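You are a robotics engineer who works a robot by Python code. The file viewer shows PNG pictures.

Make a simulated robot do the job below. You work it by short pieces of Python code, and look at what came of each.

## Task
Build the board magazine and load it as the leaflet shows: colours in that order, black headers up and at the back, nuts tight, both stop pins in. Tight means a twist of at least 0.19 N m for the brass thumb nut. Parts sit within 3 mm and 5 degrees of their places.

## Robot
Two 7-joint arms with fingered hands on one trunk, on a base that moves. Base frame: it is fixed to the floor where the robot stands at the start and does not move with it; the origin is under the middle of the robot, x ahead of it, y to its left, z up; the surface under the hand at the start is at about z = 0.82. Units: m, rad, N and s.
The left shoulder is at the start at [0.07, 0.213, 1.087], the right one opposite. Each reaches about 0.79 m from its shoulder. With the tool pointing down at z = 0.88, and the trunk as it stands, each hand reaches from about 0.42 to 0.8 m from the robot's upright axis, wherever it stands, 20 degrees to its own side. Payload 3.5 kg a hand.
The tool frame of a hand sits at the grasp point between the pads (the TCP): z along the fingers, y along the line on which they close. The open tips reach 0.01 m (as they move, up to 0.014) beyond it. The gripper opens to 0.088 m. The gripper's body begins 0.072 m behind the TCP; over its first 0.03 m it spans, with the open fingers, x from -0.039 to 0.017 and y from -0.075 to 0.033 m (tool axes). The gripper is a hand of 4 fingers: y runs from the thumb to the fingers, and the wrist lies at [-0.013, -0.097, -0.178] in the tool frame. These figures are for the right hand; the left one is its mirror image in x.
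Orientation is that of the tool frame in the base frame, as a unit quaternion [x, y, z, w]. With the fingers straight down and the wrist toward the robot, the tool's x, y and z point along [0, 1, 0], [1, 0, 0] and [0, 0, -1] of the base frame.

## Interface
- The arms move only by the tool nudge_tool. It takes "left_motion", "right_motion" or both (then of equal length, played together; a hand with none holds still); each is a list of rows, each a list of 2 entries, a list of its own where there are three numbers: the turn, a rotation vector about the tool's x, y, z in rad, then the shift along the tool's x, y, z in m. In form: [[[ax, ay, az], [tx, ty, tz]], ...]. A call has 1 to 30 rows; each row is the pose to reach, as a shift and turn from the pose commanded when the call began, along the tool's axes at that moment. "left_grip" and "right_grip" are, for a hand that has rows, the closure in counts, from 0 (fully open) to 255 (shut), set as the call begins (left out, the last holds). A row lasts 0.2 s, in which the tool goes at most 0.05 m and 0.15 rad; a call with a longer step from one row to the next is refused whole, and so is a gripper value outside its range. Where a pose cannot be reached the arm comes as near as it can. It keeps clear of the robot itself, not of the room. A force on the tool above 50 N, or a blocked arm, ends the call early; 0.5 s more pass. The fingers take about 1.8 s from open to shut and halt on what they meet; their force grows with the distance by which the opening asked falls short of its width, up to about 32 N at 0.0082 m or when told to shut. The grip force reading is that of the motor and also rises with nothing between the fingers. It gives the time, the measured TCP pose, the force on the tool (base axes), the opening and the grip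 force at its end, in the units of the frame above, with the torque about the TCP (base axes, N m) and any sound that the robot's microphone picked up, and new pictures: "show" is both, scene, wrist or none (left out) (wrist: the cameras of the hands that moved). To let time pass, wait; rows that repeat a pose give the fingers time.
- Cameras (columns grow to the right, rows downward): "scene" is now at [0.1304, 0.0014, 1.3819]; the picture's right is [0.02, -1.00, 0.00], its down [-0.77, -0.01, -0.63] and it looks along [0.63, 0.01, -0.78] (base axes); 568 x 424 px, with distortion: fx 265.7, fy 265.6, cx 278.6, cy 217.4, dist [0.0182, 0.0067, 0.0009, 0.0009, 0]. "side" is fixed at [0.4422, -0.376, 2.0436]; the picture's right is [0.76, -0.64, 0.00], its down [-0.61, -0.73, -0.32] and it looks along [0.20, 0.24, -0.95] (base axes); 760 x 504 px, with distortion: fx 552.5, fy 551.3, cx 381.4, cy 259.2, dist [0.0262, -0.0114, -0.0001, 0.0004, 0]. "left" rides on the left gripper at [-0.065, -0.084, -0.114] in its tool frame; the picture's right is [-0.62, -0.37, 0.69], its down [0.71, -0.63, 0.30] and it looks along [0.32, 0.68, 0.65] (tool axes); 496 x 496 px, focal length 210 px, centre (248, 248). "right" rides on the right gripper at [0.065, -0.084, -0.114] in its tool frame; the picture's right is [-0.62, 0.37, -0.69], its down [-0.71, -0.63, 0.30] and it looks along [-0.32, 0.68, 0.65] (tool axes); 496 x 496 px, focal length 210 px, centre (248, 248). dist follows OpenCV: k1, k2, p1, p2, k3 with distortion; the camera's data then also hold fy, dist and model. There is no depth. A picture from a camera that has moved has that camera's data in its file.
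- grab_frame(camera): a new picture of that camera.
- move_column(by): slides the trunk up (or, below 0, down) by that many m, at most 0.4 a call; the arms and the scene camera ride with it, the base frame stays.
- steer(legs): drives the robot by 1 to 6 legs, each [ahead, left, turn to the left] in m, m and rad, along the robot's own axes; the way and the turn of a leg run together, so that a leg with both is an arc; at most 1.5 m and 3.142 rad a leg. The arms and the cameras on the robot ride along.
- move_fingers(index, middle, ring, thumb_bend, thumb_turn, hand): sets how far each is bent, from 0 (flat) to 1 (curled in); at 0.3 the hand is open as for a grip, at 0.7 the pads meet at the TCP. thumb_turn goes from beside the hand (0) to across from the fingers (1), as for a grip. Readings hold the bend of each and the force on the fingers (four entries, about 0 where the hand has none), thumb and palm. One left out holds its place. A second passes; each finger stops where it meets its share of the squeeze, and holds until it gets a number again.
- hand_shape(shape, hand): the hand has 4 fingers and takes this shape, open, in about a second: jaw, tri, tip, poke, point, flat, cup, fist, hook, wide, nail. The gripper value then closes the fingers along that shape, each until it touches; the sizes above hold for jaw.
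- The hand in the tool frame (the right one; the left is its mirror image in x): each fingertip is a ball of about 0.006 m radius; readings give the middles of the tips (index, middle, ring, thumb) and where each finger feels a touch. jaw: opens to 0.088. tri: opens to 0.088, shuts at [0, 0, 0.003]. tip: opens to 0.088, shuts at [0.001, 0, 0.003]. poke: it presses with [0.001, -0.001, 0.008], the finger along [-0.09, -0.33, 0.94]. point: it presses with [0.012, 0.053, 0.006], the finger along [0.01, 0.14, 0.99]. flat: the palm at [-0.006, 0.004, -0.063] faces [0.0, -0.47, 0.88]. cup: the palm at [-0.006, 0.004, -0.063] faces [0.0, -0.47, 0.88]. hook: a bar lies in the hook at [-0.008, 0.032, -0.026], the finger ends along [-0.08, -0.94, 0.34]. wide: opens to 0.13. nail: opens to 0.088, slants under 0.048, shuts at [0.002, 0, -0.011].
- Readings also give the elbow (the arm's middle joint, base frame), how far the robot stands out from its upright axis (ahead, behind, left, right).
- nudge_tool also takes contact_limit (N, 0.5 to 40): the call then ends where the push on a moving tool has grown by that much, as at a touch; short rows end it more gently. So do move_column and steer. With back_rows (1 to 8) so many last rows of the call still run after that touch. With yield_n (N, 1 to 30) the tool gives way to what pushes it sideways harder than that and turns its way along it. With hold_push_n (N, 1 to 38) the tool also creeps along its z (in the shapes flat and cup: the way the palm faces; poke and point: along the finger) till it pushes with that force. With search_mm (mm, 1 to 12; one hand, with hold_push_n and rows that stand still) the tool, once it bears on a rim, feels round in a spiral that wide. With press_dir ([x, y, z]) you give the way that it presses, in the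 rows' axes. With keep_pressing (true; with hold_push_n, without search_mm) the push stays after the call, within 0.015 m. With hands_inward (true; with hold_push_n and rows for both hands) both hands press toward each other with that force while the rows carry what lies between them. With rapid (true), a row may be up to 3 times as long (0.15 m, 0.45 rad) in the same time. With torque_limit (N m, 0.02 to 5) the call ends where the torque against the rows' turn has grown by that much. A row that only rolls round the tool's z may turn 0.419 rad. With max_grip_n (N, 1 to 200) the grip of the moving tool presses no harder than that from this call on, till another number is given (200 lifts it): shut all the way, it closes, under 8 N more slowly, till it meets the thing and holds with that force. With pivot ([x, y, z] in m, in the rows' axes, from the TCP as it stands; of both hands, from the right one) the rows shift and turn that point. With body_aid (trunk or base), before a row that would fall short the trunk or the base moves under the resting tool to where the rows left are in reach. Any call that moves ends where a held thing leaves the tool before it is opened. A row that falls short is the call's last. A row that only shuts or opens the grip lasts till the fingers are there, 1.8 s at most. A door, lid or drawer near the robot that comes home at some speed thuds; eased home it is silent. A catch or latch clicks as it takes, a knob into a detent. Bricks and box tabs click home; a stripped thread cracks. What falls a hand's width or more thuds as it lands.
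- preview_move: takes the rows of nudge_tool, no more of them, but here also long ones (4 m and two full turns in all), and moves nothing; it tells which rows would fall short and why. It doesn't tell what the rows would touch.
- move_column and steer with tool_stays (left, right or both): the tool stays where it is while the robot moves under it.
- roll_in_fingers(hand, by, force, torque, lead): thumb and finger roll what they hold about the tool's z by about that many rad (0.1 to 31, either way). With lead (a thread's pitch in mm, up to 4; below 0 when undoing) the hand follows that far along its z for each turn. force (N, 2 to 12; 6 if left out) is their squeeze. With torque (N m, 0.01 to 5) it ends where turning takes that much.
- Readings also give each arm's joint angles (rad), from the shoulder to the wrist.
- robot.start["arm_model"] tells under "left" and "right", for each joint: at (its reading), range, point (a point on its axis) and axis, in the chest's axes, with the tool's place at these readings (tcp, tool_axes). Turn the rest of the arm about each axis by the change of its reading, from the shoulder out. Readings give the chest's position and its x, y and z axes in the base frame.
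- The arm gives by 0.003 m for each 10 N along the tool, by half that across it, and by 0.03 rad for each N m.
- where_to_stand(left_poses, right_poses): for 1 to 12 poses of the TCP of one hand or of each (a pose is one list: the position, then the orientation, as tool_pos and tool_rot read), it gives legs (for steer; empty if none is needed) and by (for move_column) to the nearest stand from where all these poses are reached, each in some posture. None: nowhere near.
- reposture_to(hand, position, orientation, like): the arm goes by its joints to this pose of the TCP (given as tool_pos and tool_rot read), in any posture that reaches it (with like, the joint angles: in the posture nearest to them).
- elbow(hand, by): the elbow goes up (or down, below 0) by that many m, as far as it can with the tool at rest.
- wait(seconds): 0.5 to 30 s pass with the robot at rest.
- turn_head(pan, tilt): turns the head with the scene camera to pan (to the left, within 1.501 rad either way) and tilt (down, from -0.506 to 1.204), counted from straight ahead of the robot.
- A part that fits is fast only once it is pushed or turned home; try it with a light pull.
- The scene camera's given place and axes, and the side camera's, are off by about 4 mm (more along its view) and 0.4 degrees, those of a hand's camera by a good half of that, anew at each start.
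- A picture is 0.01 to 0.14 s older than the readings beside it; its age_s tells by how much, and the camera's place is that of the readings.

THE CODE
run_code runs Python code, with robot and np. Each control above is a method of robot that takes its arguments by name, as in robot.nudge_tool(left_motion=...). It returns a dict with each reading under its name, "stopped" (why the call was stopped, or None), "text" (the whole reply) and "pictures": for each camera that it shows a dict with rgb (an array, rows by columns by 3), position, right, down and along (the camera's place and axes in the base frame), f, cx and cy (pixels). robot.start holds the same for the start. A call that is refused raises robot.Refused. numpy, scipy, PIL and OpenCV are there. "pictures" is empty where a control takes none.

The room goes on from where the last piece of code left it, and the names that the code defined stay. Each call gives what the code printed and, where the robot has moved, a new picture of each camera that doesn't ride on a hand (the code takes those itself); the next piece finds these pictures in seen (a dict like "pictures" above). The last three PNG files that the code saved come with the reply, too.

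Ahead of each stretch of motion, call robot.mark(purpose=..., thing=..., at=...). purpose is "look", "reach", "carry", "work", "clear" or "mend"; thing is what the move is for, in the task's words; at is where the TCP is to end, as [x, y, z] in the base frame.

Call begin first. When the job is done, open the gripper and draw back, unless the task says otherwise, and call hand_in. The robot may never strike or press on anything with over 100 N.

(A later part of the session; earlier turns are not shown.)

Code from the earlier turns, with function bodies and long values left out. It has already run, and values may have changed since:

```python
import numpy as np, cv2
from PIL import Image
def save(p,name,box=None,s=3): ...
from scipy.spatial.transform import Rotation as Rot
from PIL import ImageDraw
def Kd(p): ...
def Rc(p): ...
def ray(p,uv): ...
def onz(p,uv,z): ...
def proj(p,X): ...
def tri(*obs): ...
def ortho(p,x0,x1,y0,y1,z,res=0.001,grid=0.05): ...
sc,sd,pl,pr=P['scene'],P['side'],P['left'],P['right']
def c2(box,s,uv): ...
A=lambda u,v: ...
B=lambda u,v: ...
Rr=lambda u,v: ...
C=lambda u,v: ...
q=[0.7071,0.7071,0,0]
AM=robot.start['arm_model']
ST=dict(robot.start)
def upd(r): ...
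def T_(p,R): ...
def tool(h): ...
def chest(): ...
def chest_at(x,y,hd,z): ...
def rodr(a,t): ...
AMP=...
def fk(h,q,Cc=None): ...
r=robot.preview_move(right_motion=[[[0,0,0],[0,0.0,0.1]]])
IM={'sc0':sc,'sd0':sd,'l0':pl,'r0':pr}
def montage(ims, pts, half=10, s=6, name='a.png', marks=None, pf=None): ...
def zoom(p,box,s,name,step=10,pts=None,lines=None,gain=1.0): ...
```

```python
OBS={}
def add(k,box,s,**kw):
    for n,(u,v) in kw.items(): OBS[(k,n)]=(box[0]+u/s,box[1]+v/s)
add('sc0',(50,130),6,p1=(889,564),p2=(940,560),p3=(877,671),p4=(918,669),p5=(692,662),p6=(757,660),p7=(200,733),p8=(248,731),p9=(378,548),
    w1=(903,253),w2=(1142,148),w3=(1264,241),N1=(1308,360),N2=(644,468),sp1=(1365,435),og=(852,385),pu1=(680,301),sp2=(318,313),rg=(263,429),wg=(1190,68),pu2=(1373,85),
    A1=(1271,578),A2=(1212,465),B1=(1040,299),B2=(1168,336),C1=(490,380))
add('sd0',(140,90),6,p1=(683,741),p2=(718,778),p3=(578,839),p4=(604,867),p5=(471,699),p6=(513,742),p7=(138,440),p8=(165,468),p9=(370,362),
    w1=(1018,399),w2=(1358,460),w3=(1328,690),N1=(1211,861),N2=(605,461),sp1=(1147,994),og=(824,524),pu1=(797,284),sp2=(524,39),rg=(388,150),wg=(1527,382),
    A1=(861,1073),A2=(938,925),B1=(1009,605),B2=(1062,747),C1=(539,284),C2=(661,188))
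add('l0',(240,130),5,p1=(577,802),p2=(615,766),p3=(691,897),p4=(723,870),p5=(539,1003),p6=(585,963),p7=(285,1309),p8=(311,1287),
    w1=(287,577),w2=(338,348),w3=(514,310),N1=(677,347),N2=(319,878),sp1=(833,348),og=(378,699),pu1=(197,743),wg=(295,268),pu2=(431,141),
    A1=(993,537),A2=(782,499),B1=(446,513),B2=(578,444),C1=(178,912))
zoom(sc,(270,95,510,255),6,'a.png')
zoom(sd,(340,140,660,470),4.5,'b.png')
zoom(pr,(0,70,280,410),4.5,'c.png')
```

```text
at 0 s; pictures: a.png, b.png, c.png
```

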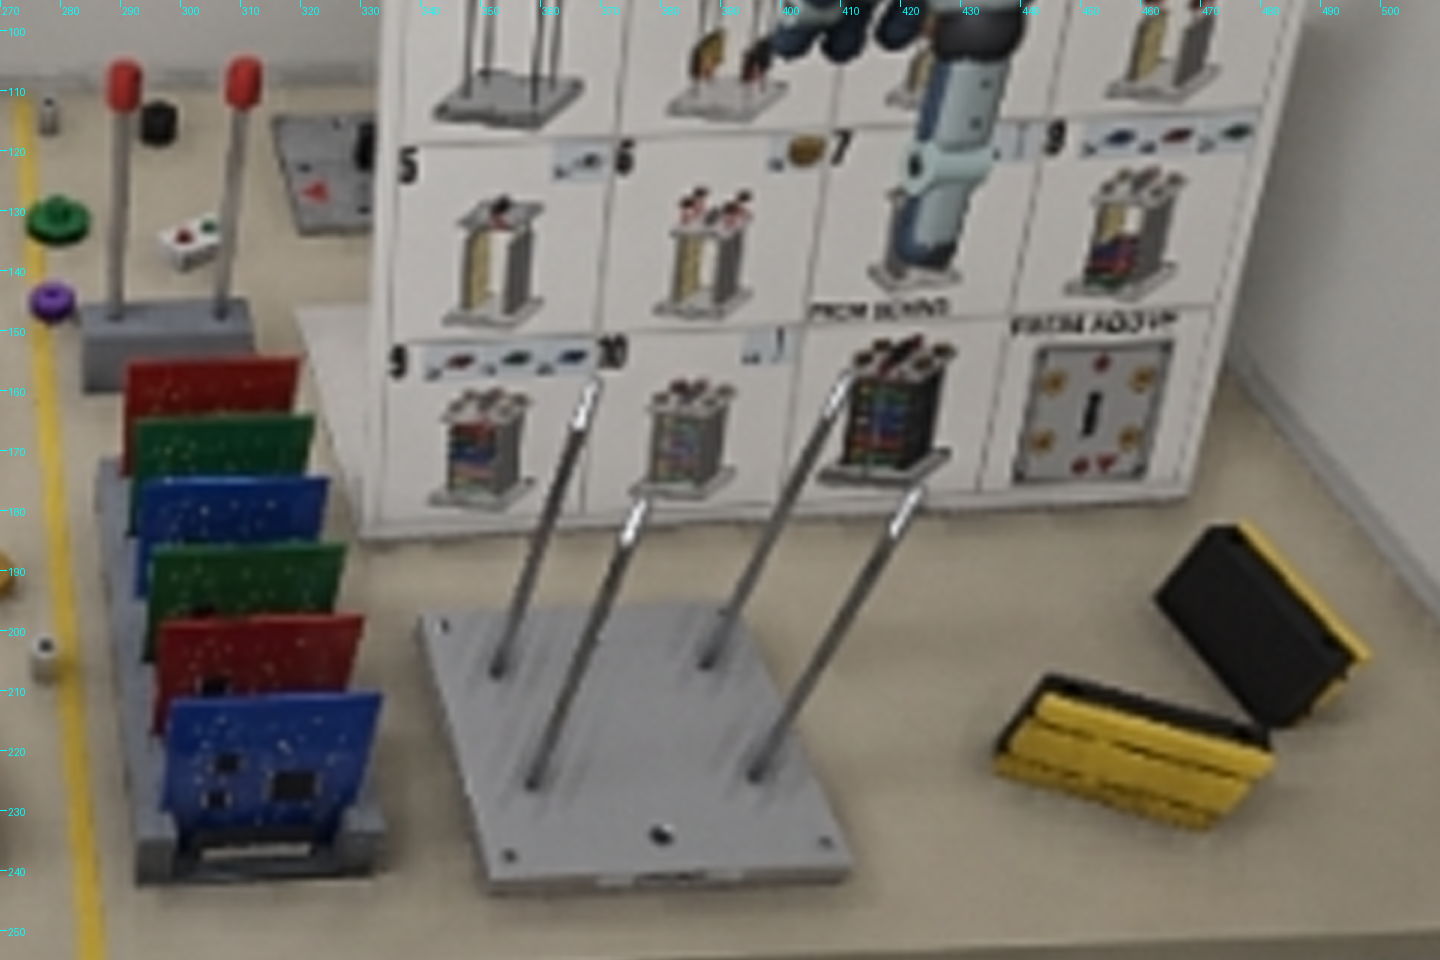

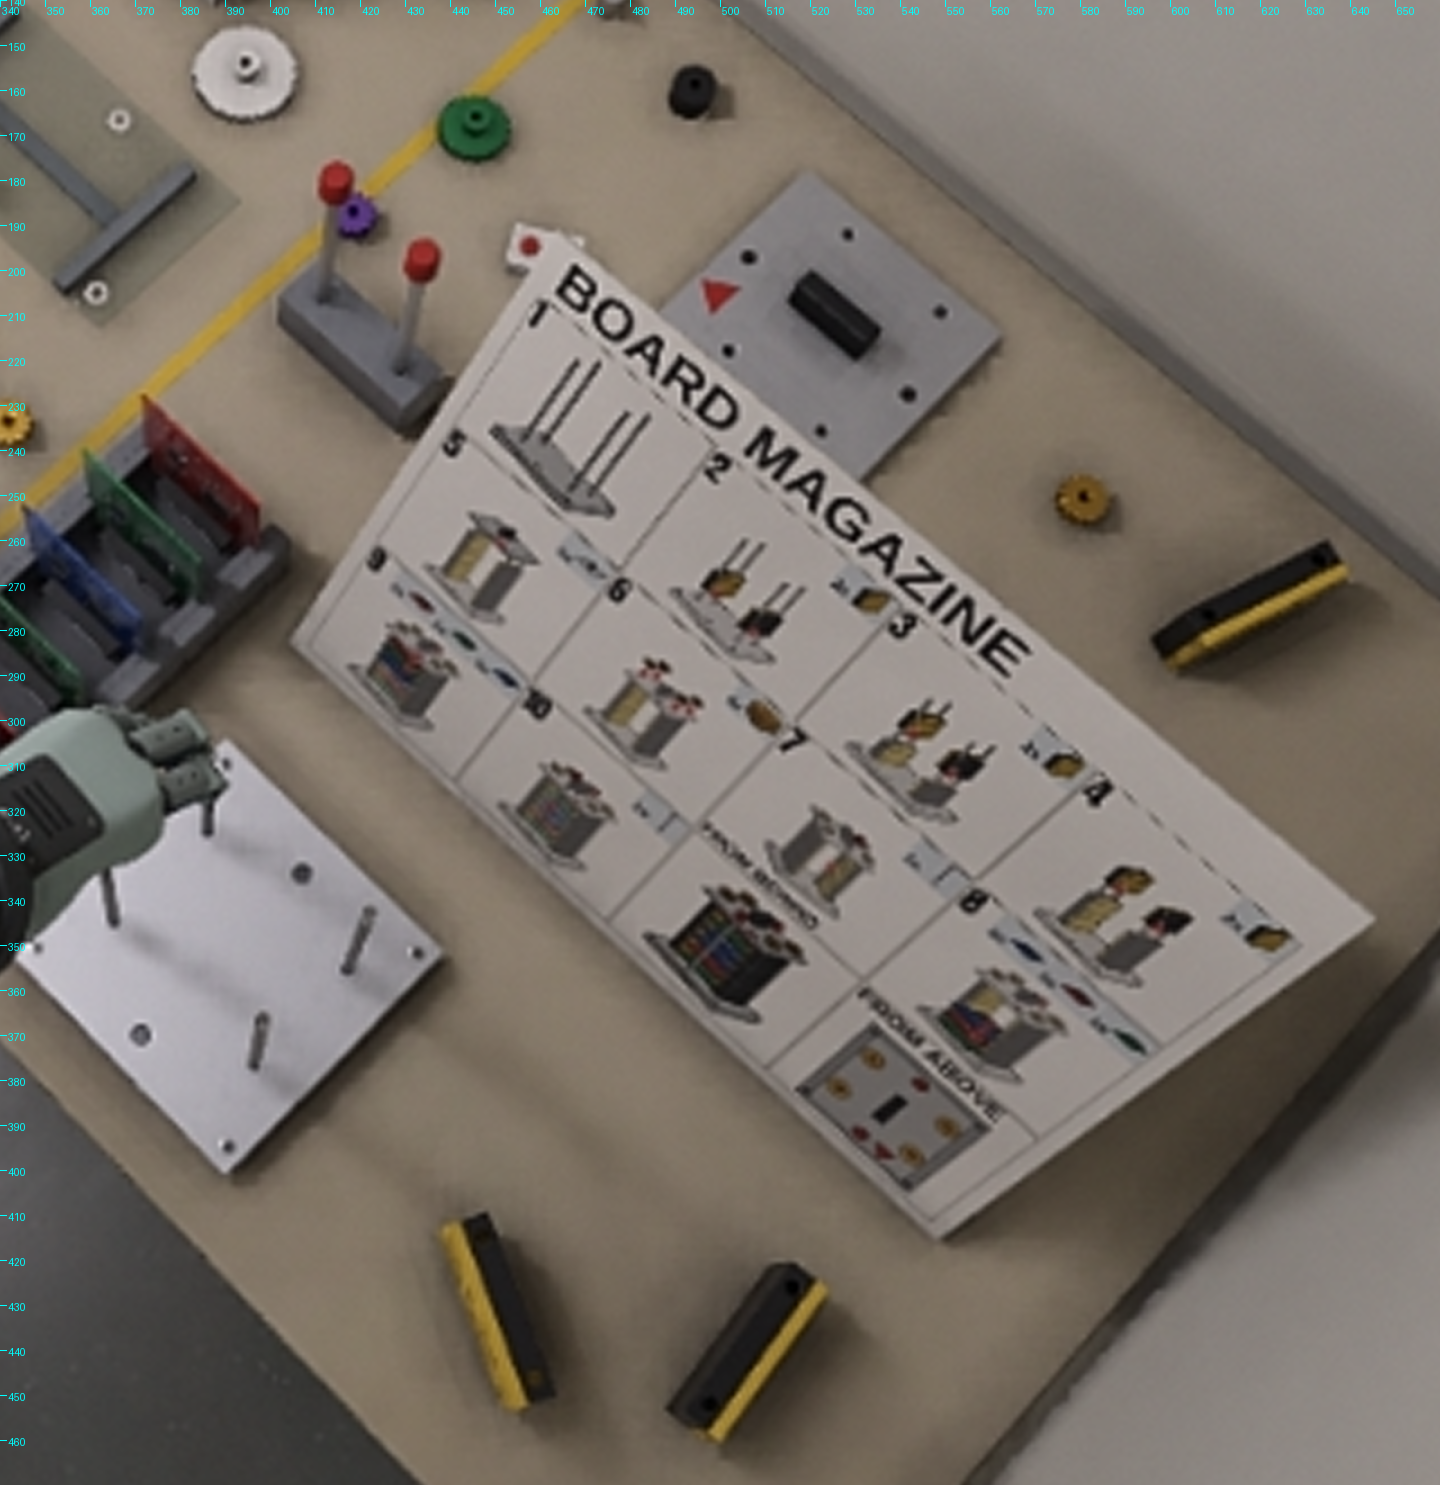

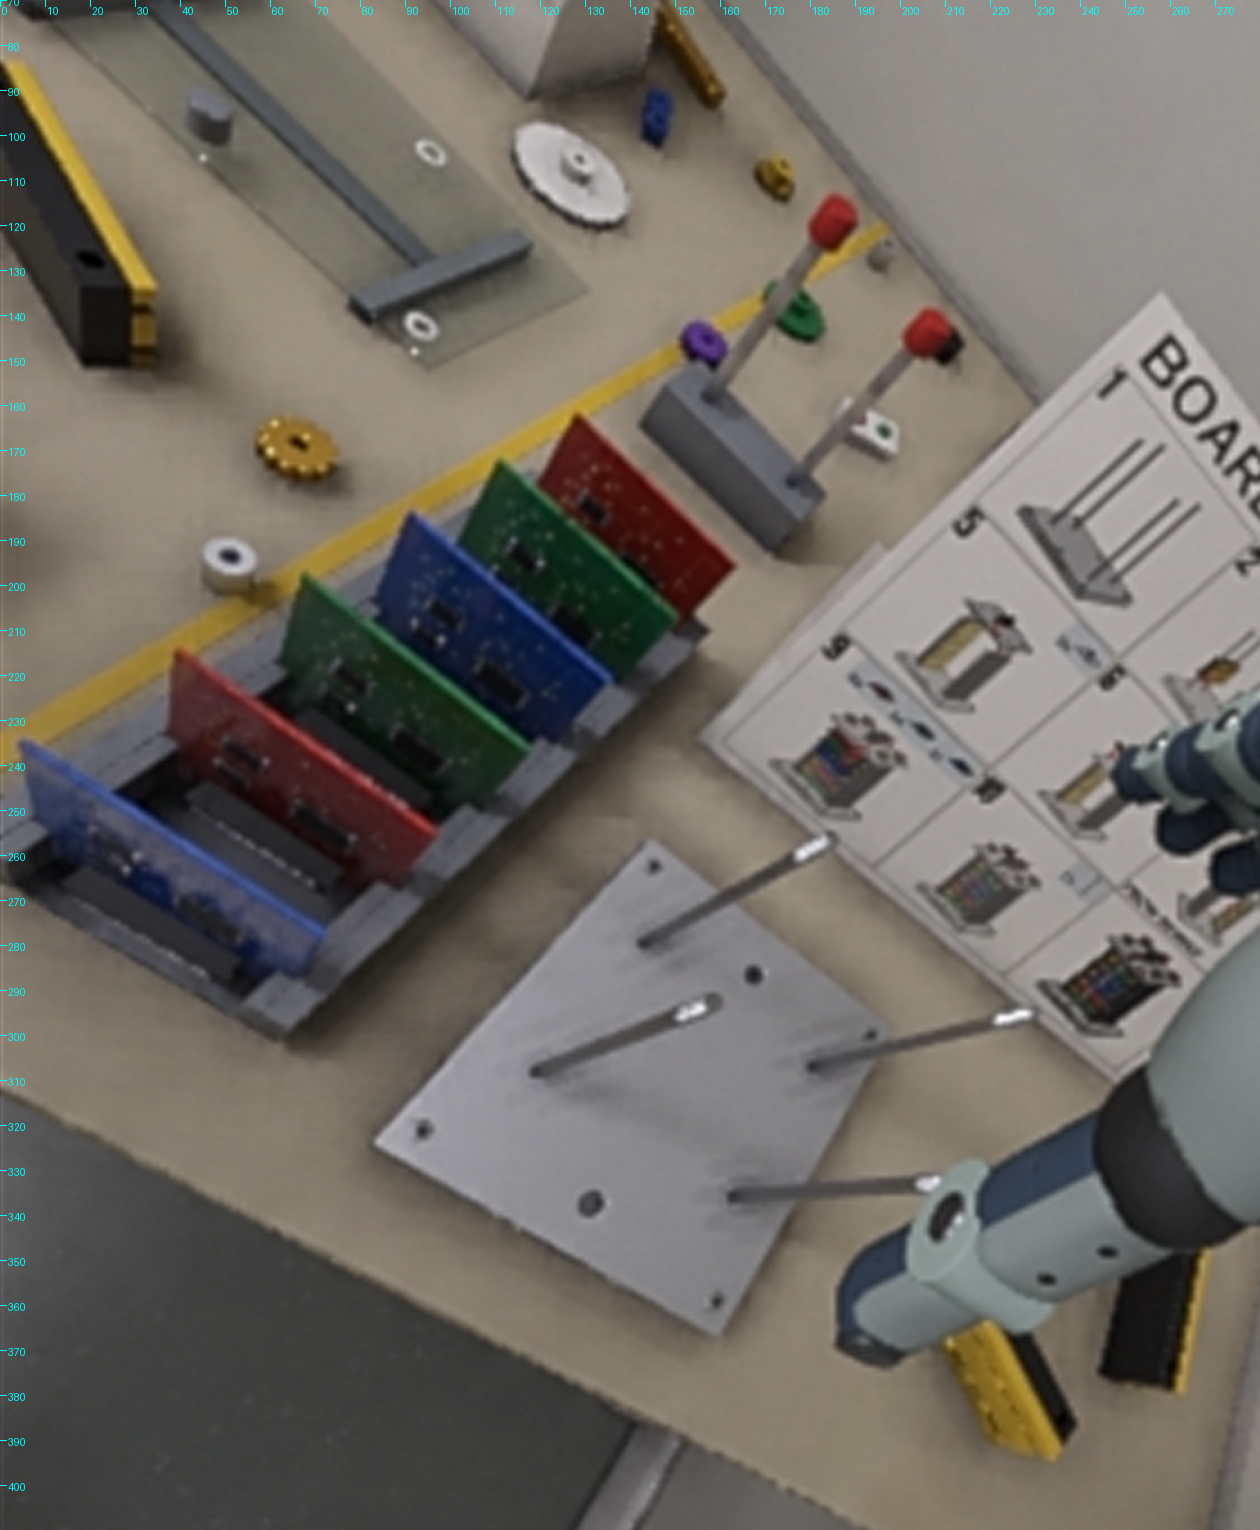

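```python
add('sc0',(270,95),6,sBL=(444,626),sFL=(509,856),sFR=(826,843),hF=(661,835),fBL=(496,674),fFL=(531,785),fBR=(706,664),fFR=(754,776),
    tBL=(597,381),tFL=(643,503),tBR=(847,375),tFR=(917,490),pin1=(124,85),pin2=(244,83),pf1=(115,316),pf2=(222,314),tri=(316,191),rb=(184,237),
    b6L=(127,362),b6R=(299,358),b5L=(138,421),b5R=(315,416),b4L=(144,481),b4R=(328,478),b3L=(152,548),b3R=(346,544),b2L=(161,620),b2R=(362,617),b1L=(172,701),b1R=(381,695))
add('sd0',(340,140),4.5,sBL=(226,764),sBR=(418,953),sFL=(37,947),sFR=(228,1146),hF=(141,1035),hB=(302,873),fBL=(207,832),fFL=(114,923),fBR=(348,970),fFR=(254,1066),
    tBR=(370,912),tFR=(262,1018),pin1=(336,182),pin2=(422,260),pf1=(326,299),pf2=(401,371),tri=(719,295),rb=(530,246),pu2=(353,211),
    b6L=(144,397),b6R=(257,505),b5L=(85,452),b5R=(197,565),b4L=(26,508),b4R=(138,622))
add('r0',(0,70),4.5,sBL=(654,866),sBR=(871,1036),sFL=(423,1130),sFR=(717,1301),hF=(591,1203),hB=(753,974),fBL=(643,943),fFL=(536,1072),fBR=(812,1066),fFR=(734,1196),
    tBL=(829,842),tFL=(713,1002),tBR=(1029,1015),pin1=(833,222),pin2=(928,333),pf1=(711,397),pf2=(795,481),pu2=(707,339),wg=(580,160),w2=(430,152),w3=(421,326),N1=(298,442),sp1=(230,555),B2=(90,259),
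    b6L=(577,416),b6R=(733,566),b5L=(501,462),b5R=(675,617),b4L=(412,514),b4R=(610,680),b3L=(305,575),b3R=(531,749),b2L=(179,650),b2R=(438,831),b1L=(22,742),b1R=(326,935))
bx=(300+(0.5/6-.5),0+(0.5/6-.5))
add('l0',bx,6,b6L=(440,881),b6R=(616,667),b5L=(539,910),b5R=(736,683),b4L=(655,940),b4R=(878,695),b3L=(790,983),b3R=(1043,718),b2L=(950,1028),pin1=(129,683),pin2=(234,540),pf1=(260,887),pf2=(350,776),tri=(247,622),sBL=(1095,713))
from scipy.optimize import least_squares
CAL={c:np.zeros(6) for c in('scene','side','left','right')}
def cal(p,cv=None):
    cv=CAL[p['cam']] if cv is None else cv
    R=Rc(p); R2=Rot.from_rotvec(cv[3:]).as_matrix()@R
    o=dict(p); o['position']=np.array(p['position'])+R.T@cv[:3]; o['right'],o['down'],o['along']=R2
    return o
SIG={'scene':[.004,.004,.007,.007,.007,.007],'side':[.004,.004,.007,.007,.007,.007],'left':[.0022,.0022,.004,.004,.004,.004],'right':[.0022,.0022,.004,.004,.004,.004]}
PT={}
def ba(verbose=True):
    from collections import Counter
    cnt=Counter(n for k,n in OBS); names=[n for n in cnt if cnt[n]>1]; cams=list(CAL)
    for n in names:
        if n not in PT: PT[n]=tri(*[(cal(IM[k]),uv) for (k,m),uv in OBS.items() if m==n])[0]
    ks=sorted({k for k,n in OBS}); ix={n:i for i,n in enumerate(names)}
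    grp={k:([ix[n] for (kk,n) in OBS if kk==k and n in ix],np.array([uv for (kk,n),uv in OBS.items() if kk==k and n in ix])) for k in ks}
    x0=np.concatenate([CAL[c] for c in cams]+[PT[n] for n in names])
    def res(x):
        X=x[24:].reshape(-1,3); o=[]
        for k in ks:
            ci=cams.index(IM[k]['cam']); i,uv=grp[k]
            o.append(((proj(cal(IM[k],x[6*ci:6*ci+6]),X[i])-uv)/0.35).ravel())
        o.append(x[:24]/np.concatenate([SIG[c] for c in cams])); return np.concatenate(o)
    s=least_squares(res,x0,loss='soft_l1',f_scale=2,x_scale=0.002)
    for i,c in enumerate(cams): CAL[c]=s.x[6*i:6*i+6]
    for n in names: PT[n]=s.x[24+3*ix[n]:27+3*ix[n]]
    r=res(s.x); print('rms px',np.sqrt(np.mean(r[:-24]**2))*.35)
    cov=np.linalg.inv(s.jac.T@s.jac); sdv=np.sqrt(np.diag(cov))
    for i,c in enumerate(cams): print(c,CAL[c],sdv[6*i:6*i+6])
    for (k,n),uv in OBS.items():
        if n in ix:
            e=proj(cal(IM[k]),PT[n])[0]-uv
            if np.linalg.norm(e)>1.0: print('big',k,n,e)
    if verbose:
        for n in names: print(n,PT[n],sdv[24+3*ix[n]:27+3*ix[n]]*1000)
ba()
```

```text
rms px 0.17759501973540598
scene [ 0.0004  0.0054  0.0001  0.0028 -0.      0.0038] [0.0019 0.0023 0.0025 0.0029 0.0027 0.0026]
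side [-0.0021  0.0016 -0.0021 -0.0001  0.0007 -0.0045] [0.0032 0.0028 0.0054 0.0026 0.0027 0.0026]
left [-0.0003 -0.0013 -0.0002  0.0023  0.0004 -0.0002] [0.0017 0.0018 0.0025 0.0027 0.0028 0.0025]
right [-0.     -0.0014  0.0008  0.0012 -0.0005  0.0006] [0.0017 0.0017 0.0026 0.0027 0.0028 0.0025]
p1 [0.5418 0.2155 0.8339] [2.9435 2.6152 4.8862]
p2 [0.5427 0.1931 0.8358] [2.9229 2.4975 4.8196]
p3 [0.486  0.2081 0.835 ] [2.72   2.5437 4.8634]
p4 [0.4868 0.1917 0.8355] [2.709  2.4615 4.8223]
p5 [0.4885 0.2838 0.8356] [2.7975 2.9929 5.0298]
p6 [0.4902 0.2579 0.8352] [2.779  2.8298 4.9716]
p7 [0.4521 0.4655 0.8354] [2.8751 4.3445 5.4063]
p8 [0.4533 0.4478 0.8353] [2.859  4.2068 5.3816]
p9 [0.5441 0.4339 0.8364] [3.2162 4.1173 5.304 ]
w1 [0.7354 0.2477 0.8381] [3.9481 2.9274 4.9094]
w2 [0.8238 0.1363 0.8376] [4.3414 2.5233 4.7415]
w3 [0.7494 0.0659 0.8377] [3.8426 2.2322 4.6262]
N1 [0.6682 0.0405 0.8355] [3.3688 2.1073 4.5693]
N2 [0.5907 0.334  0.8379] [3.2826 3.3716 5.0826]
sp1 [0.6139 0.0114 0.8416] [3.0746 2.0212 4.4619]
og [0.6402 0.252  0.8407] [3.4368 2.8884 4.9065]
pu1 [0.6993 0.35   0.837 ] [3.8568 3.5238 5.0746]
sp2 [0.681  0.5153 0.8426] [3.9311 4.7215 5.3531]
rg [0.6064 0.5079 0.842 ] [3.5554 4.6461 5.3452]
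wg [0.8982 0.1175 0.8384] [4.8464 2.5742 4.8219]
pu2 [0.8845 0.0139 0.8358] [4.7066 2.3341 4.7513]
A1 [0.5099 0.0472 0.87  ] [2.6515 1.9641 4.3224]
A2 [0.567  0.0747 0.8722] [2.8915 2.0441 4.3591]
B1 [0.6694 0.1626 0.8705] [3.4535 2.4141 4.5061]
B2 [0.648  0.1023 0.8689] [3.2283 2.1786 4.314 ]
C1 [0.6131 0.3973 0.8692] [3.4144 3.773  4.9037]
sBL [ 0.6346 -0.1724  0.8365] [3.2034 2.3316 4.5335]
sFL [ 0.5059 -0.182   0.8356] [2.6712 2.2931 4.5876]
sFR [ 0.5154 -0.3133  0.8359] [2.7546 2.8959 4.5373]
hF [ 0.5175 -0.2466  0.8358] [2.7326 2.5676 4.5642]
fBL [ 0.6061 -0.1921  0.8356] [3.0988 2.3862 4.6312]
fFL [ 0.5419 -0.1969  0.8364] [2.8112 2.3654 4.6   ]
fBR [ 0.6137 -0.2878  0.8355] [3.1536 2.816  4.5931]
fFR [ 0.5495 -0.2929  0.8362] [2.8728 2.8073 4.5594]
tBL [ 0.6035 -0.1921  1.0025] [3.2347 2.2456 3.8955]
tFL [ 0.5443 -0.1982  0.9965] [2.7515 2.219  3.756 ]
tBR [ 0.6131 -0.2877  0.9985] [2.9413 2.6281 3.4545]
tFR [ 0.5493 -0.292   1.    ] [2.6878 2.6293 3.482 ]
pin1 [ 0.8313 -0.0202  0.9906] [4.1105 2.059  3.5816]
pin2 [ 0.8353 -0.0762  0.9907] [4.1334 2.1068 3.5843]
pf1 [ 0.8321 -0.0213  0.8616] [4.336  2.2285 4.5132]
pf2 [ 0.8357 -0.0766  0.8617] [4.3502 2.2741 4.4867]
tri [ 1.0037 -0.1459  0.8281] [5.5191 2.6876 4.9522]
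rb [ 0.9429 -0.0625  0.8359] [5.1538 2.4997 5.034 ]
b6L [ 0.709  -0.0238  0.9251] [3.4667 1.9882 3.9329]
b6R [ 0.714  -0.1009  0.9261] [3.4902 2.0788 3.9142]
b5L [ 0.6698 -0.0268  0.9245] [3.2466 1.947  3.9023]
b5R [ 0.6745 -0.1039  0.926 ] [3.2729 2.0509 3.8904]
b4L [ 0.6302 -0.0298  0.9253] [3.0408 1.9115 3.8666]
b4R [ 0.6351 -0.1078  0.9263] [3.071 2.024 3.875]
b3L [ 0.5905 -0.0319  0.9249] [2.8634 1.8834 3.8694]
b3R [ 0.5958 -0.1107  0.926 ] [2.9077 2.0138 3.9016]
b2L [ 0.5507 -0.035   0.925 ] [2.6868 1.8589 3.8421]
b2R [ 0.5581 -0.1131  0.9225] [2.8326 2.0019 4.1868]
b1L [ 0.5103 -0.0379  0.9254] [2.5638 1.8881 4.0044]
b1R [ 0.517  -0.1168  0.9228] [2.6152 1.984  4.0934]
sBR [ 0.6449 -0.3038  0.8347] [3.3417 2.9348 4.9185]
hB [ 0.6281 -0.2378  0.8358] [3.252  2.5996 5.0188]
at 0 s; pictures: none, as the robot has not moved
```

```python
TZ=0.825
csd=cal(sd); csc=cal(sc)
Z=lambda u,v:(340+u/4.5,140+v/4.5)
for n,uv,z in [('F1',(1207,614),.87),('F2',(1324,556),.87),('E1',(709,1405),.87),('E2',(792,1287),.87),('D1',(534,1378),.87),('D2',(481,1232),.87),('N3',(1083,497),.836),
   ('pF',(748,257),.829),('pB',(908,394),.829),('pr1',(848,234),.829),('pr2',(940,312),.829),('pr3',(728,351),.829),('pr4',(821,431),.829),('pc1',(810,172),.829),('pc2',(1002,336),.829),
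   ('lTL',(560,228),1.08),('lTR',(1376,917),1.08),('lBL',(291,640),.828),('lBR',(941,1240),.828),('wallback1',(735,20),.825),('wallback2',(1440,590),.825),('wallR',(965,1484),.825),('wallR2',(1440,935),.825)]:
    PT[n]=onz(csd,Z(*uv),z); print(n,PT[n])
PT['C2']=onz(csd,OBS[('sd0','C2')],.87); print(PT['C2'])
print(tri((csc,A(378,80)),(csd,B(310,138)),(cal(pr),Rr(516,271)),(cal(pl),Rr(668,42))),tri((csc,A(1168,70)),(csd,B(1022,738))))
print('table front',onz(csc,(7,274),TZ),onz(csc,(285,258),TZ),onz(csc,(552,249),TZ))
print('floor',[onz(csc,uv,0.0) for uv in[(415,345),(450,420),(152,348),(125,420)]])
print('partition',onz(csd,(120,310),0),onz(csd,(205,240),0))
```

```text
F1 [ 1.0455 -0.432   0.87  ]
F2 [ 1.1114 -0.4488  0.87  ]
E1 [ 0.6032 -0.538   0.87  ]
E2 [ 0.6669 -0.5262  0.87  ]
D1 [ 0.5517 -0.4796  0.87  ]
D2 [ 0.5762 -0.4182  0.87  ]
N3 [ 1.0618 -0.3502  0.836 ]
pF [ 1.0298 -0.1409  0.829 ]
pB [ 1.0381 -0.2515  0.829 ]
pr1 [ 1.0799 -0.1659  0.829 ]
pr2 [ 1.0844 -0.2296  0.829 ]
pr3 [ 0.9837 -0.173   0.829 ]
pr4 [ 0.9889 -0.2368  0.829 ]
pc1 [ 1.0905 -0.1265  0.829 ]
pc2 [ 1.0992 -0.2604  0.829 ]
lTL [ 0.8567 -0.1279  1.08  ]
lTR [ 0.895  -0.5469  1.08  ]
lBL [ 0.704  -0.1432  0.828 ]
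lBR [ 0.7432 -0.5615  0.828 ]
wallback1 [ 1.1271 -0.0323  0.825 ]
wallback2 [ 1.1679 -0.5017  0.825 ]
wallR [ 0.6748 -0.6436  0.825 ]
wallR2 [ 1.0323 -0.6178  0.825 ]
[0.6767 0.401  0.87  ]
(array([ 0.8561, -0.1327,  1.082 ]), [1.2, 4.3, 2.9, 0.9]) (array([ 0.8965, -0.55  ,  1.0705]), [2.4, 2.4])
table front [0.4001 0.6122 0.825 ] [ 0.4506 -0.0096  0.825 ] [ 0.4919 -0.6478  0.825 ]
floor [array([ 0.474 , -0.6464,  0.    ]), array([ 0.198 , -0.6978,  0.    ]), array([0.4352, 0.6037, 0.    ]), array([0.1702, 0.6243, 0.    ])]
partition [-0.0051  0.6295  0.    ] [0.399  0.6561 0.    ]
at 0 s; pictures: none, as the robot has not moved
```

```python
def Rz(a): return Rot.from_rotvec([0,0,a]).as_matrix()
YAW=np.radians(4.25)
MG=T_([0.578,-0.2424,0.836],Rz(YAW))
TB=T_([0.4506,-0.0096,TZ],Rz(YAW))
def app(T,X): return np.asarray(X,float)@T[:3,:3].T+T[:3,3]
inv=np.linalg.inv
def boxT(T,lo,hi): 
    lo,hi=np.array(lo,float),np.array(hi,float); return (inv(T@T_((lo+hi)/2,np.eye(3))),(hi-lo)/2)
ENV={}
ENV['table']=boxT(TB,[0,-.65,-.04],[.7,.65,0])
ENV['wallB']=boxT(TB,[.68,-1,-1],[.9,1,2]); ENV['wallR']=boxT(TB,[-1.5,-.9,-1],[.9,-.655,2]); ENV['wallL']=boxT(TB,[-.45,.645,-1],[.9,.9,.6])
ENV['rack']=boxT(TB,[.04,-.118,0],[.275,-.022,.03])
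for i in range(6): ENV['brd%d'%(i+1)]=boxT(TB,[.056+.04*i,-.112,0],[.06+.04*i,-.032,.101])
ENV['pinblk']=boxT(TB,[.365,-.107,0],[.395,-.027,.037]); 
ENV['pin1']=boxT(T_([.8315,-.0205,TZ],np.eye(3)),[-.007,-.007,0],[.007,.007,.177]); ENV['pin2']=boxT(T_([.8355,-.0763,TZ],np.eye(3)),[-.007,-.007,0],[.007,.007,.177])
lBL,lBR,lTL=np.array([.704,-.1432,.826]),np.array([.7432,-.5615,.826]),np.array([.8565,-.130,1.081])
ey=(lBL-lBR)/np.linalg.norm(lBL-lBR); ez=lTL-lBL; ez-=ey*(ez@ey); LH=np.linalg.norm(ez); ez/=LH; ex=np.cross(ey,ez)
LF=T_(lBL,np.stack([ex,ey,ez],1)); ENV['leaflet']=boxT(LF,[-.002,-.423,0],[.006,.003,LH+.003])
ENV['leafstand']=boxT(T_(lBL,Rz(np.radians(5.3))),[0,-.42,0],[.19,0,.006])
ENV['sample']=boxT(TB,[.47,.14,0],[.58,.53,.19])
ENV['gearplate']=boxT(TB,[.02,.18,0],[.135,.53,.035])
ENV['base']=boxT(MG,[-.078,-.076,-.012],[.074,.076,0])
RODS={'FL':(-.032,.048),'BL':(.032,.048),'FR':(-.032,-.048),'BR':(.032,-.048)}
for n,(a,b) in RODS.items(): ENV['rod'+n]=boxT(MG,[a-.003,b-.003,0],[a+.003,b+.003,.165])
def blockT(h1,h2):  # x along h1->h2, origin mid of the top holes
    d=h2-h1; m=(h1+h2)/2; return T_([m[0],m[1],.870],Rz(np.arctan2(d[1],d[0])))
BLK={n:blockT(PT[n+'1'],PT[n+'2']) for n in 'ACDEF'}; BLK['B']=blockT(PT['B2'],PT['B1'])
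YS={'A':1,'B':-1,'C':1,'D':1,'E':-1,'F':-1}  # side (block y) of the yellow face
for n in BLK:
    ENV['blk'+n]=boxT(BLK[n],[-.041,min(-.007*YS[n],.013*YS[n]),-.045],[.041,max(-.007*YS[n],.013*YS[n]),0]); print(n,BLK[n][:3,3],np.degrees(np.arctan2(BLK[n][1,0],BLK[n][0,0])))
def sdf(b,X):
    d=np.abs(app(b[0],X))-b[1]; return np.linalg.norm(np.maximum(d,0),axis=1)+np.minimum(d.max(1),0)
HS=np.array([[-.013,-.064,-.134,.034],[-.012,-.045,-.108,.03],[.0,-.02,-.085,.02],[-.02,-.02,-.085,.02],[.002,.012,-.072,.018],[-.022,.012,-.072,.018],[0,-.045,-.068,.016],
   [.067,-.088,-.12,.017],[.07,-.094,-.135,.017],[.04,-.085,-.145,.012]])
def spheres(h,q,Cc,T=None,w=.05):
    Tf,PP,AA=fk(h,q,Cc); T=Tf if T is None else T; S=[];N=[]
    for t in np.linspace(0,1,6): S.append([*(PP[1]*(1-t)+PP[3]*t),.05]);N.append('upper')
    for t in np.linspace(0.15,1,7): S.append([*(PP[3]*(1-t)+PP[4]*t),.037]);N.append('fore')
    S.append([*PP[5],.036]);N.append('wrist');S.append([*(PP[4]+PP[5])/2,.03]);N.append('wrist')
    H=np.vstack([HS,[[x,y*s,z,r] for x,s in((.005,1),(-.009,1),(-.023,1),(0,-1)) for y,z,r in((w/2+.006,.002,.007),(w/2+.009,-.018,.008),(w/4+.024,-.042,.01))]]).copy()
    if h=='left': H[:,0]*=-1
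    for i,s in enumerate(H): S.append([*app(T,s[:3]),s[3]]);N.append('hand' if i<7 else 'cam' if i<10 else 'finger')
    return np.array(S),N
def clear(h,q,Cc,skip=(),T=None,w=.05,nofing=False,k=1):
    S,N=spheres(h,q,Cc,T,w); out=[]
    if nofing: S=S[:-12]
    for n,b in ENV.items():
        if n in skip: continue
        d=sdf(b,S[:,:3])-S[:,3]; i=d.argmin(); out.append((round(float(d[i]),3),n,N[i]))
    d=sdf(boxT(Cc,[-.1,-.13,-.17],[.135,.13,.09]),S[4:,:3])-S[4:,3]; i=d.argmin(); out.append((round(float(d[i]),3),'chest',N[4+i]))
    d=np.linalg.norm(S[2:,:3]-app(Cc,[.06,0,.27]),axis=1)-.1-S[2:,3]; i=d.argmin(); out.append((round(float(d[i]),3),'head',N[2+i]))
    out.sort(); return out[0] if k==1 else out[:k]
def ik(h,T,Cc,q0,it=60,mg=0.02):
    rg=AMP[h][3]; q=np.array(q0,float)
    for _ in range(it):
        Tf,PP,AA=fk(h,q,Cc); e=np.concatenate([T[:3,3]-Tf[:3,3],0.3*Rot.from_matrix(T[:3,:3]@Tf[:3,:3].T).as_rotvec()])
        if np.linalg.norm(e)<2e-4: break
        J=np.vstack([np.cross(AA,Tf[:3,3]-PP).T,0.3*AA.T]); free=np.ones(7)
        for _2 in range(3):
            Jf=J*free; dq=Jf.T@np.linalg.solve(Jf@Jf.T+1e-4*np.eye(6),e)
            bad=((q<=rg[:,0]+mg+1e-6)&(dq<0))|((q>=rg[:,1]-mg-1e-6)&(dq>0))
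            if not bad.any(): break
            free[bad]=0
        dq*=min(1,0.4/max(np.abs(dq).max(),1e-9)); q=np.clip(q+dq,rg[:,0]+mg,rg[:,1]-mg)
    return q,np.linalg.norm(e)
rng=np.random.default_rng(0)
def sols(h,T,Cc,n=25,**kw):
    rg=AMP[h][3]; out=[]
    for i in range(n):
        q,e=ik(h,T,Cc,rng.uniform(rg[:,0],rg[:,1])*.8,40)
        if e<1e-3: out.append((clear(h,q,Cc,**kw),q,fk(h,q,Cc)[1][3]))
    out.sort(key=lambda o:-o[0][0]); return out
def hs_pose(h,pos,yaw,pitch,roll=0):
    # handshake grasp: fingers point along yaw, 'pitch' from straight down; index forward/up
    f=np.array([np.cos(yaw),np.sin(yaw),0]); z=f*np.sin(pitch)+np.array([0,0,-np.cos(pitch)]); l=np.array([-np.sin(yaw),np.cos(yaw),0])
    y=-l if h=='right' else l; R=np.stack([np.cross(y,z),y,z],1)
    return T_(pos,Rot.from_rotvec(f*roll).as_matrix()@R)
import time; t0=time.time()
for st in [(.42,-.2),(.42,-.1),(.42,-.25)]:
  Cc=chest_at(st[0],st[1],YAW,1.276)
  for pit in (0,10,20,30):
    T=hs_pose('right',BLK['F'][:3,3]-[0,0,.012],np.radians(-14.3),np.radians(pit))
    s=sols('right',T,Cc,15,skip=('blkF',),nofing=True); print(st,pit,len(s),s[0] if s else None)
print(time.time()-t0)
```

```text
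A [0.5384 0.061  0.87  ] 25.688296947129878
C [0.6449 0.3992 0.87  ] 3.338761525679027
D [ 0.5639 -0.4489  0.87  ] 68.29005232941805
E [ 0.6351 -0.5321  0.87  ] 10.54505394799291
F [ 1.0785 -0.4404  0.87  ] -14.274850574143787
B [0.6587 0.1325 0.87  ] 70.40678200180142
(0.42, -0.2) 0 0 None
(0.42, -0.2) 10 0 None
(0.42, -0.2) 20 12 ((-0.024, 'leaflet', 'fore'), array([ 1.1892, -0.1371, -0.8045,  0.1955, -0.0001, -1.1239,  2.4016]), array([ 0.7677, -0.368 ,  1.1484]))
(0.42, -0.2) 30 12 ((-0.011, 'leaflet', 'fore'), array([ 1.1763, -0.1574, -1.3723,  0.1888, -0.7049, -0.8923, -2.982 ]), array([ 0.7723, -0.3691,  1.158 ]))
(0.42, -0.1) 0 0 None
(0.42, -0.1) 10 0 None
(0.42, -0.1) 20 9 ((-0.011, 'leaflet', 'fore'), array([ 1.2696, -0.0423, -0.696 ,  0.4224,  0.1052, -0.8846,  2.1742]), array([ 0.7788, -0.293 ,  1.1681]))
(0.42, -0.1) 30 12 ((-0.004, 'leaflet', 'fore'), array([1.1603, 0.1574, 1.6605, 0.1213, 0.824 , 0.8162, 0.2731]), array([ 0.7764, -0.305 ,  1.1612]))
(0.42, -0.25) 0 0 None
(0.42, -0.25) 10 0 None
(0.42, -0.25) 20 0 None
(0.42, -0.25) 30 11 ((-0.02, 'leaflet', 'fore'), array([ 1.1965, -0.3152, -1.1224,  0.3644, -0.3232, -0.9893,  2.9507]), array([ 0.7619, -0.3713,  1.1598]))
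6.1219727993011475
at 0 s; pictures: none, as the robot has not moved
```

```python
def pose7(T): return [*map(float,T[:3,3]),*map(float,Rot.from_matrix(T[:3,:3]).as_quat())]
for pit in (0,15):
    T=hs_pose('right',BLK['F'][:3,3]-[0,0,.012],np.radians(-14.3),np.radians(pit))
    print(robot.where_to_stand(right_poses=[pose7(T)])['text'])
for st in [(.38,-.1,45),(.38,-.2,45),(.35,-.15,45),(.35,-.15,60),(.40,-.15,30)]:
  Cc=chest_at(st[0],st[1],np.radians(st[2]),1.276)
  for pit,roll in ((10,0),(20,0),(30,0),(20,15),(20,-15)):
    T=hs_pose('right',BLK['F'][:3,3]-[0,0,.012],np.radians(-14.3),np.radians(pit),np.radians(roll))
    s=sols('right',T,Cc,12,skip=('blkF',),nofing=True); print(st,pit,roll,len(s),s[0] if s else None, s[-1][0] if s else None)
```

```text
legs: [[0.45, -0.15, 0.0], [0.0, 0.0, 0.524]]
by: 0.1
legs: [[0.45, -0.15, 0.0], [0.0, 0.0, 0.524]]
by: 0.1
(0.38, -0.1, 45) 10 0 11 ((-0.004, 'wallB', 'cam'), array([ 1.0579,  0.9235,  0.8091,  0.2664,  1.086 , -0.3369,  0.7715]), array([ 0.8491, -0.2473,  1.1638])) (-0.004, 'wallB', 'cam')
(0.38, -0.1, 45) 20 0 9 ((0.02, 'wallB', 'cam'), array([ 1.3953,  0.6253, -0.7063,  1.0728, -0.0852, -0.3756,  2.2311]), array([ 0.8676, -0.1795,  1.2153])) (0.01, 'leaflet', 'upper')
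(0.38, -0.1, 45) 30 0 8 ((0.035, 'leaflet', 'fore'), array([ 1.4171,  0.6054, -0.5999,  1.191 ,  0.128 , -0.1742,  2.2659]), array([ 0.8672, -0.1706,  1.2176])) (-0.038, 'leaflet', 'fore')
(0.38, -0.1, 45) 20 15 9 ((0.032, 'wallB', 'cam'), array([0.6816, 1.3968, 1.8438, 0.9063, 0.987 , 0.2487, 0.7532]), array([ 0.8198, -0.3657,  1.2204])) (-0.023, 'leaflet', 'fore')
(0.38, -0.1, 45) 20 -15 8 ((0.009, 'wallB', 'cam'), array([ 1.1286,  0.4541, -1.0188,  0.908 , -0.3363, -0.5677,  2.6236]), array([ 0.8438, -0.1519,  1.1543])) (-0.011, 'leaflet', 'fore')
(0.38, -0.2, 45) 10 0 8 ((-0.004, 'wallB', 'cam'), array([ 1.0772,  0.6985, -1.7318,  0.0549, -1.2963, -0.1786, -2.6922]), array([ 0.859 , -0.3215,  1.1825])) (-0.004, 'wallB', 'cam')
(0.38, -0.2, 45) 20 0 5 ((0.02, 'wallB', 'cam'), array([ 1.5736,  0.6183, -0.2454,  1.1321,  0.5209, -0.3832,  1.892 ]), array([ 0.8706, -0.2607,  1.2495])) (-0.033, 'leaflet', 'fore')
(0.38, -0.2, 45) 30 0 8 ((0.036, 'leaflet', 'fore'), array([ 1.5541,  0.5466, -0.2924,  1.2432,  0.5161, -0.2074,  2.1169]), array([ 0.8668, -0.2415,  1.2451])) (-0.034, 'leaflet', 'fore')
(0.38, -0.2, 45) 20 15 8 ((0.032, 'wallB', 'cam'), array([ 1.7202,  1.0835,  0.2955,  1.1808,  0.7944, -0.0386,  1.4247]), array([ 0.8647, -0.3798,  1.271 ])) (-0.038, 'leaflet', 'fore')
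(0.38, -0.2, 45) 20 -15 10 ((0.009, 'wallB', 'cam'), array([ 1.2622,  0.5759,  0.0987,  0.6699,  1.0529, -0.4685,  1.4989]), array([ 0.8521, -0.2531,  1.1738])) (-0.008, 'leaflet', 'fore')
(0.35, -0.15, 45) 10 0 5 ((-0.004, 'wallB', 'cam'), array([ 1.3082,  0.7584, -0.1774,  0.6005,  0.4469, -0.7847,  1.6306]), array([ 0.8333, -0.2603,  1.1946])) (-0.004, 'wallB', 'cam')
(0.35, -0.15, 45) 20 0 9 ((0.02, 'wallB', 'cam'), array([ 1.403 ,  0.8201,  0.0861,  0.7754,  0.7326, -0.3879,  1.5127]), array([ 0.8381, -0.266 ,  1.2144])) (-0.026, 'leaflet', 'fore')
(0.35, -0.15, 45) 30 0 10 ((0.015, 'leaflet', 'fore'), array([0.7541, 1.1348, 1.9869, 0.7525, 1.11  , 0.7796, 0.7681]), array([ 0.8077, -0.356 ,  1.1762])) (-0.037, 'leaflet', 'fore')
(0.35, -0.15, 45) 20 15 10 ((0.032, 'wallB', 'cam'), array([0.9697, 1.2284, 1.6191, 0.7156, 1.0546, 0.245 , 0.7381]), array([ 0.8124, -0.3683,  1.2063])) (-0.029, 'leaflet', 'fore')
(0.35, -0.15, 45) 20 -15 8 ((0.005, 'leaflet', 'fore'), array([ 0.9144,  0.7986,  2.1833,  0.07  ,  0.7969,  1.0608, -0.0007]), array([ 0.8184, -0.2585,  1.1539])) (-0.007, 'leaflet', 'fore')
(0.35, -0.15, 60) 10 0 8 ((-0.004, 'wallB', 'cam'), array([ 0.8564,  1.0466, -0.8026,  0.3373, -0.8865, -0.5945,  2.877 ]), array([ 0.8411, -0.2573,  1.1764])) (-0.035, 'leaflet', 'fore')
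(0.35, -0.15, 60) 20 0 9 ((0.02, 'leaflet', 'fore'), array([2.9471, 1.9461, 0.1397, 0.6375, 1.0756, 0.8752, 0.3064]), array([ 0.8113, -0.329 ,  1.1682])) (-0.036, 'leaflet', 'fore')
(0.35, -0.15, 60) 30 0 9 ((0.038, 'leaflet', 'fore'), array([0.7155, 1.4231, 1.4093, 0.924 , 0.9562, 0.3072, 1.1896]), array([ 0.8392, -0.3041,  1.2193])) (-0.034, 'leaflet', 'fore')
(0.35, -0.15, 60) 20 15 10 ((0.032, 'wallB', 'cam'), array([ 1.7754,  1.4439,  0.0125,  0.9709,  0.5662, -0.1977,  1.3078]), array([ 0.8431, -0.3074,  1.2557])) (-0.04, 'leaflet', 'fore')
(0.35, -0.15, 60) 20 -15 10 ((0.009, 'leaflet', 'fore'), array([ 1.0548,  0.964 ,  0.0997,  0.6357,  0.7623, -0.5151,  1.5778]), array([ 0.844 , -0.202 ,  1.1674])) (-0.036, 'leaflet', 'fore')
(0.4, -0.15, 30) 10 0 6 ((-0.004, 'wallB', 'cam'), array([ 1.2356,  0.2817, -1.3064,  0.6131, -0.9388, -0.5619,  2.9711]), array([ 0.843 , -0.2659,  1.1791])) (-0.004, 'wallB', 'cam')
(0.4, -0.15, 30) 20 0 6 ((0.02, 'wallB', 'cam'), array([ 1.5341,  0.3458, -0.2931,  1.0489,  0.4673, -0.45  ,  1.9104]), array([ 0.856 , -0.2574,  1.2392])) (-0.006, 'leaflet', 'fore')
(0.4, -0.15, 30) 30 0 7 ((0.039, 'leaflet', 'fore'), array([1.4801, 0.632 , 0.4277, 1.0042, 1.0258, 0.0992, 1.5537]), array([ 0.8568, -0.3224,  1.2285])) (-0.034, 'leaflet', 'fore')
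(0.4, -0.15, 30) 20 15 9 ((0.032, 'wallB', 'cam'), array([ 1.5655,  0.2984, -0.68  ,  1.1964, -0.1996, -0.2987,  2.2933]), array([ 0.8567, -0.2526,  1.253 ])) (0.01, 'leaflet', 'fore')
(0.4, -0.15, 30) 20 -15 10 ((0.009, 'wallB', 'cam'), array([1.0844, 0.4803, 1.801 , 0.0552, 1.0807, 0.9795, 0.3348]), array([ 0.8339, -0.2741,  1.1543])) (-0.027, 'leaflet', 'fore')
at 0 s; pictures: scene, side
```

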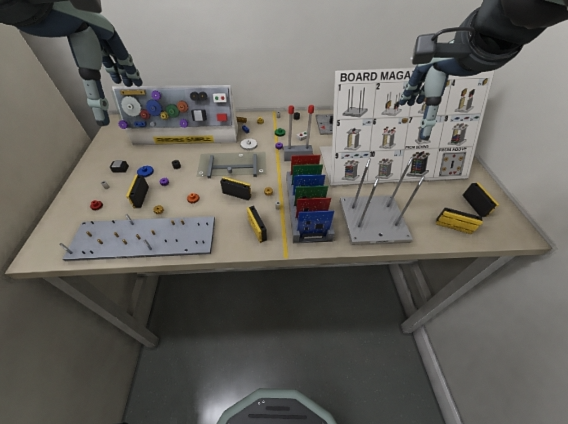

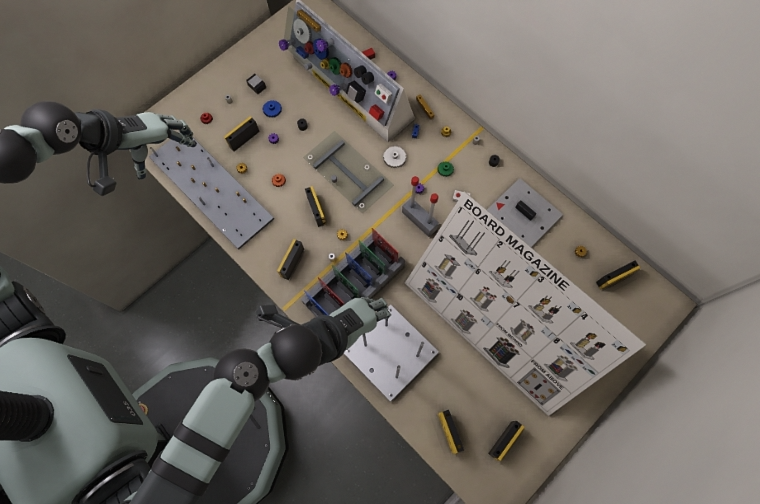

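```python
def grasp_blk(h,Tb,ys,pit,off=-.012,dz=-.013,flip=False):
    # Tb: block frame (mid of top holes); hand points along block x (or -x if flip)
    yaw=np.arctan2(Tb[1,0],Tb[0,0])+(np.pi if flip else 0)
    return hs_pose(h,app(Tb,[off*(-1 if flip else 1),.003*ys,dz]),yaw,np.radians(pit))
def wallT(side,layer,up=0):
    return MG@T_([0,.048 if side=='L' else -.048,.045*layer+up],np.eye(3))
def marg(h,q): rg=AMP[h][3]; return float(np.min(np.minimum(q-rg[:,0],rg[:,1]-q)))
tasks={
 'E':('right',grasp_blk('right',BLK['E'],-1,42),'blkE'),
 'D':('right',grasp_blk('right',BLK['D'],1,42),'blkD'),
 'B':('right',grasp_blk('right',BLK['B'],-1,42),'blkB'),
 'rL1':('right',grasp_blk('right',wallT('L',1),-1,42),''),
 'rLtop':('right',grasp_blk('right',wallT('L',1,.18),-1,42),''),
 'rRtop':('right',grasp_blk('right',wallT('R',1,.18),1,42),''),
 'A':('left',grasp_blk('left',BLK['A'],1,42),'blkA'),
 'C':('left',grasp_blk('left',BLK['C'],1,42),'blkC'),
 'lR1':('left',grasp_blk('left',wallT('R',1),1,42),''),
 'lRtop':('left',grasp_blk('left',wallT('R',1,.18),1,42),'')}
for st in [(.1,-.1,4,1.086),(.1,-.15,4,1.086),(.15,-.15,4,1.086),(.15,-.12,4,1.14),(.1,-.15,-10,1.086)]:
    Cc=chest_at(st[0],st[1],np.radians(st[2]),st[3]); print(st)
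    for n,(h,T,sk) in tasks.items():
        s=sols(h,T,Cc,10,skip=(sk,),nofing=True)
        if s:
            b=max(s,key=lambda o:min(o[0][0],.015)+.05*marg(h,o[1])); print('  ',n,len(s),b[0],b[1].round(2),b[2].round(2))
        else: print('  ',n,'--')
```

```text
(0.1, -0.1, 4, 1.086)
   E 4 (0.026, 'blkD', 'hand') [1.23 1.45 1.78 2.01 1.05 0.96 0.45] [ 0.26 -0.59  1.07]
   D 9 (0.039, 'blkE', 'hand') [ 2.38  2.    0.82  2.04  0.79  0.09 -0.86] [ 0.14 -0.59  1.  ]
   B 5 (0.031, 'blkA', 'hand') [ 1.38 -0.09  1.64  1.27  0.84  0.93 -0.  ] [ 0.46 -0.23  1.03]
   rL1 1 (0.009, 'rodFL', 'hand') [ 2.25 -0.38  0.72  2.1   1.28 -0.04  2.42] [ 0.39 -0.17  1.24]
   rLtop 3 (0.061, 'head', 'upper') [ 2.72 -0.11  0.94  2.1   1.38 -0.36  1.97] [ 0.31 -0.24  1.35]
   rRtop 3 (0.058, 'head', 'upper') [ 2.92 -0.04  0.6   2.3   1.05 -0.22  1.93] [ 0.27 -0.27  1.37]
   A --
   C 5 (0.02, 'gearplate', 'hand') [ 2.21  0.28 -0.17  1.77  0.47  0.42  1.48] [0.39 0.22 1.23]
   lR1 --
   lRtop --
(0.1, -0.15, 4, 1.086)
   E 6 (0.026, 'blkD', 'hand') [2.37 0.63 0.07 2.12 0.75 0.76 1.3 ] [ 0.38 -0.52  1.24]
   D 6 (0.039, 'blkE', 'hand') [ 2.38  0.58 -0.73  2.17 -1.04  0.29 -0.27] [ 0.37 -0.52  1.24]
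   B 4 (0.031, 'blkA', 'hand') [ 1.24 -0.25  1.81  1.05  0.63  1.02 -0.39] [ 0.44 -0.24  1.  ]
   rL1 --
   rLtop 2 (0.04, 'head', 'upper') [ 2.68 -0.24  1.    1.93  1.44 -0.43  1.93] [ 0.31 -0.26  1.33]
   rRtop 4 (0.05, 'head', 'upper') [ 2.84 -0.1   0.76  2.2   1.18 -0.31  1.97] [ 0.28 -0.3   1.36]
   A 3 (0.011, 'brd1', 'hand') [ 2.19 -0.37  0.62  1.98  1.27 -0.31  2.55] [ 0.39 -0.04  1.22]
   C 3 (0.02, 'gearplate', 'hand') [2.17 0.94 0.42 1.61 0.76 0.61 0.8 ] [0.3  0.31 1.17]
   lR1 --
   lRtop --
(0.15, -0.15, 4, 1.086)
   E 9 (0.026, 'blkD', 'hand') [ 2.4   0.43 -0.15  2.31  0.6   0.85  1.48] [ 0.44 -0.47  1.26]
   D 4 (0.039, 'blkE', 'hand') [ 2.38  0.62 -0.88  2.31 -1.21  0.26 -0.49] [ 0.42 -0.53  1.24]
   B 7 (0.019, 'rodFL', 'upper') [ 1.42 -0.28  1.58  1.19  0.97  0.96  0.22] [ 0.5  -0.23  1.05]
   rL1 --
   rLtop 6 (0.02, 'head', 'upper') [ 2.77 -0.23  1.14  2.09  1.45 -0.52  2.08] [ 0.34 -0.26  1.34]
   rRtop 4 (0.042, 'head', 'fore') [ 2.91 -0.05  0.92  2.37  1.23 -0.39  2.11] [ 0.31 -0.31  1.37]
   A 3 (0.011, 'brd1', 'hand') [ 2.22 -0.38  0.72  2.18  1.28 -0.31  2.75] [ 0.44 -0.04  1.23]
   C 6 (0.02, 'gearplate', 'hand') [ 2.33  0.53 -0.23  1.85  0.39  0.55  1.22] [0.39 0.23 1.24]
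   lR1 --
   lRtop --
(0.15, -0.12, 4, 1.14)
   E 6 (0.026, 'blkD', 'hand') [ 2.09  0.2  -0.41  2.17  0.2   0.92  1.56] [ 0.5  -0.38  1.26]
   D 7 (0.039, 'blkE', 'hand') [ 2.37  0.9  -0.76  2.13 -1.01  0.21 -0.56] [ 0.38 -0.56  1.25]
   B 8 (0.018, 'rodFL', 'fore') [ 0.95 -0.09  1.79  1.38  0.22  1.22 -0.78] [ 0.47 -0.26  0.98]
   rL1 --
   rLtop 1 (0.048, 'chest', 'fore') [ 2.61 -0.21  1.11  2.25  1.45 -0.37  2.29] [ 0.38 -0.23  1.38]
   rRtop 1 (0.051, 'chest', 'fore') [ 2.79 -0.1   0.81  2.49  1.16 -0.2   2.29] [ 0.35 -0.27  1.41]
   A --
   C 5 (0.02, 'gearplate', 'hand') [ 2.14  0.52 -0.09  1.83  0.49  0.66  1.35] [0.42 0.26 1.25]
   lR1 --
   lRtop --
(0.1, -0.15, -10, 1.086)
   E 5 (0.026, 'blkD', 'hand') [2.21 0.29 0.27 1.92 0.7  0.6  1.33] [ 0.36 -0.49  1.23]
   D 6 (0.015, 'wallR', 'upper') [ 2.36  0.85  0.04  2.06 -0.29  0.21 -0.31] [ 0.25 -0.62  1.21]
   B --
   rL1 --
   rLtop --
   rRtop 3 (-0.026, 'head', 'upper') [ 2.92 -0.37  0.76  1.99  0.9  -0.37  1.9 ] [ 0.23 -0.26  1.34]
   A 5 (0.012, 'brd1', 'hand') [ 2.3  -0.37  0.35  2.25  0.92 -0.32  2.8 ] [ 0.4  -0.11  1.25]
   C 9 (0.02, 'gearplate', 'hand') [1.18 1.65 1.76 1.75 0.89 0.84 0.37] [0.26 0.34 1.09]
   lR1 --
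   lRtop --
at 0 s; pictures: none, as the robot has not moved
```

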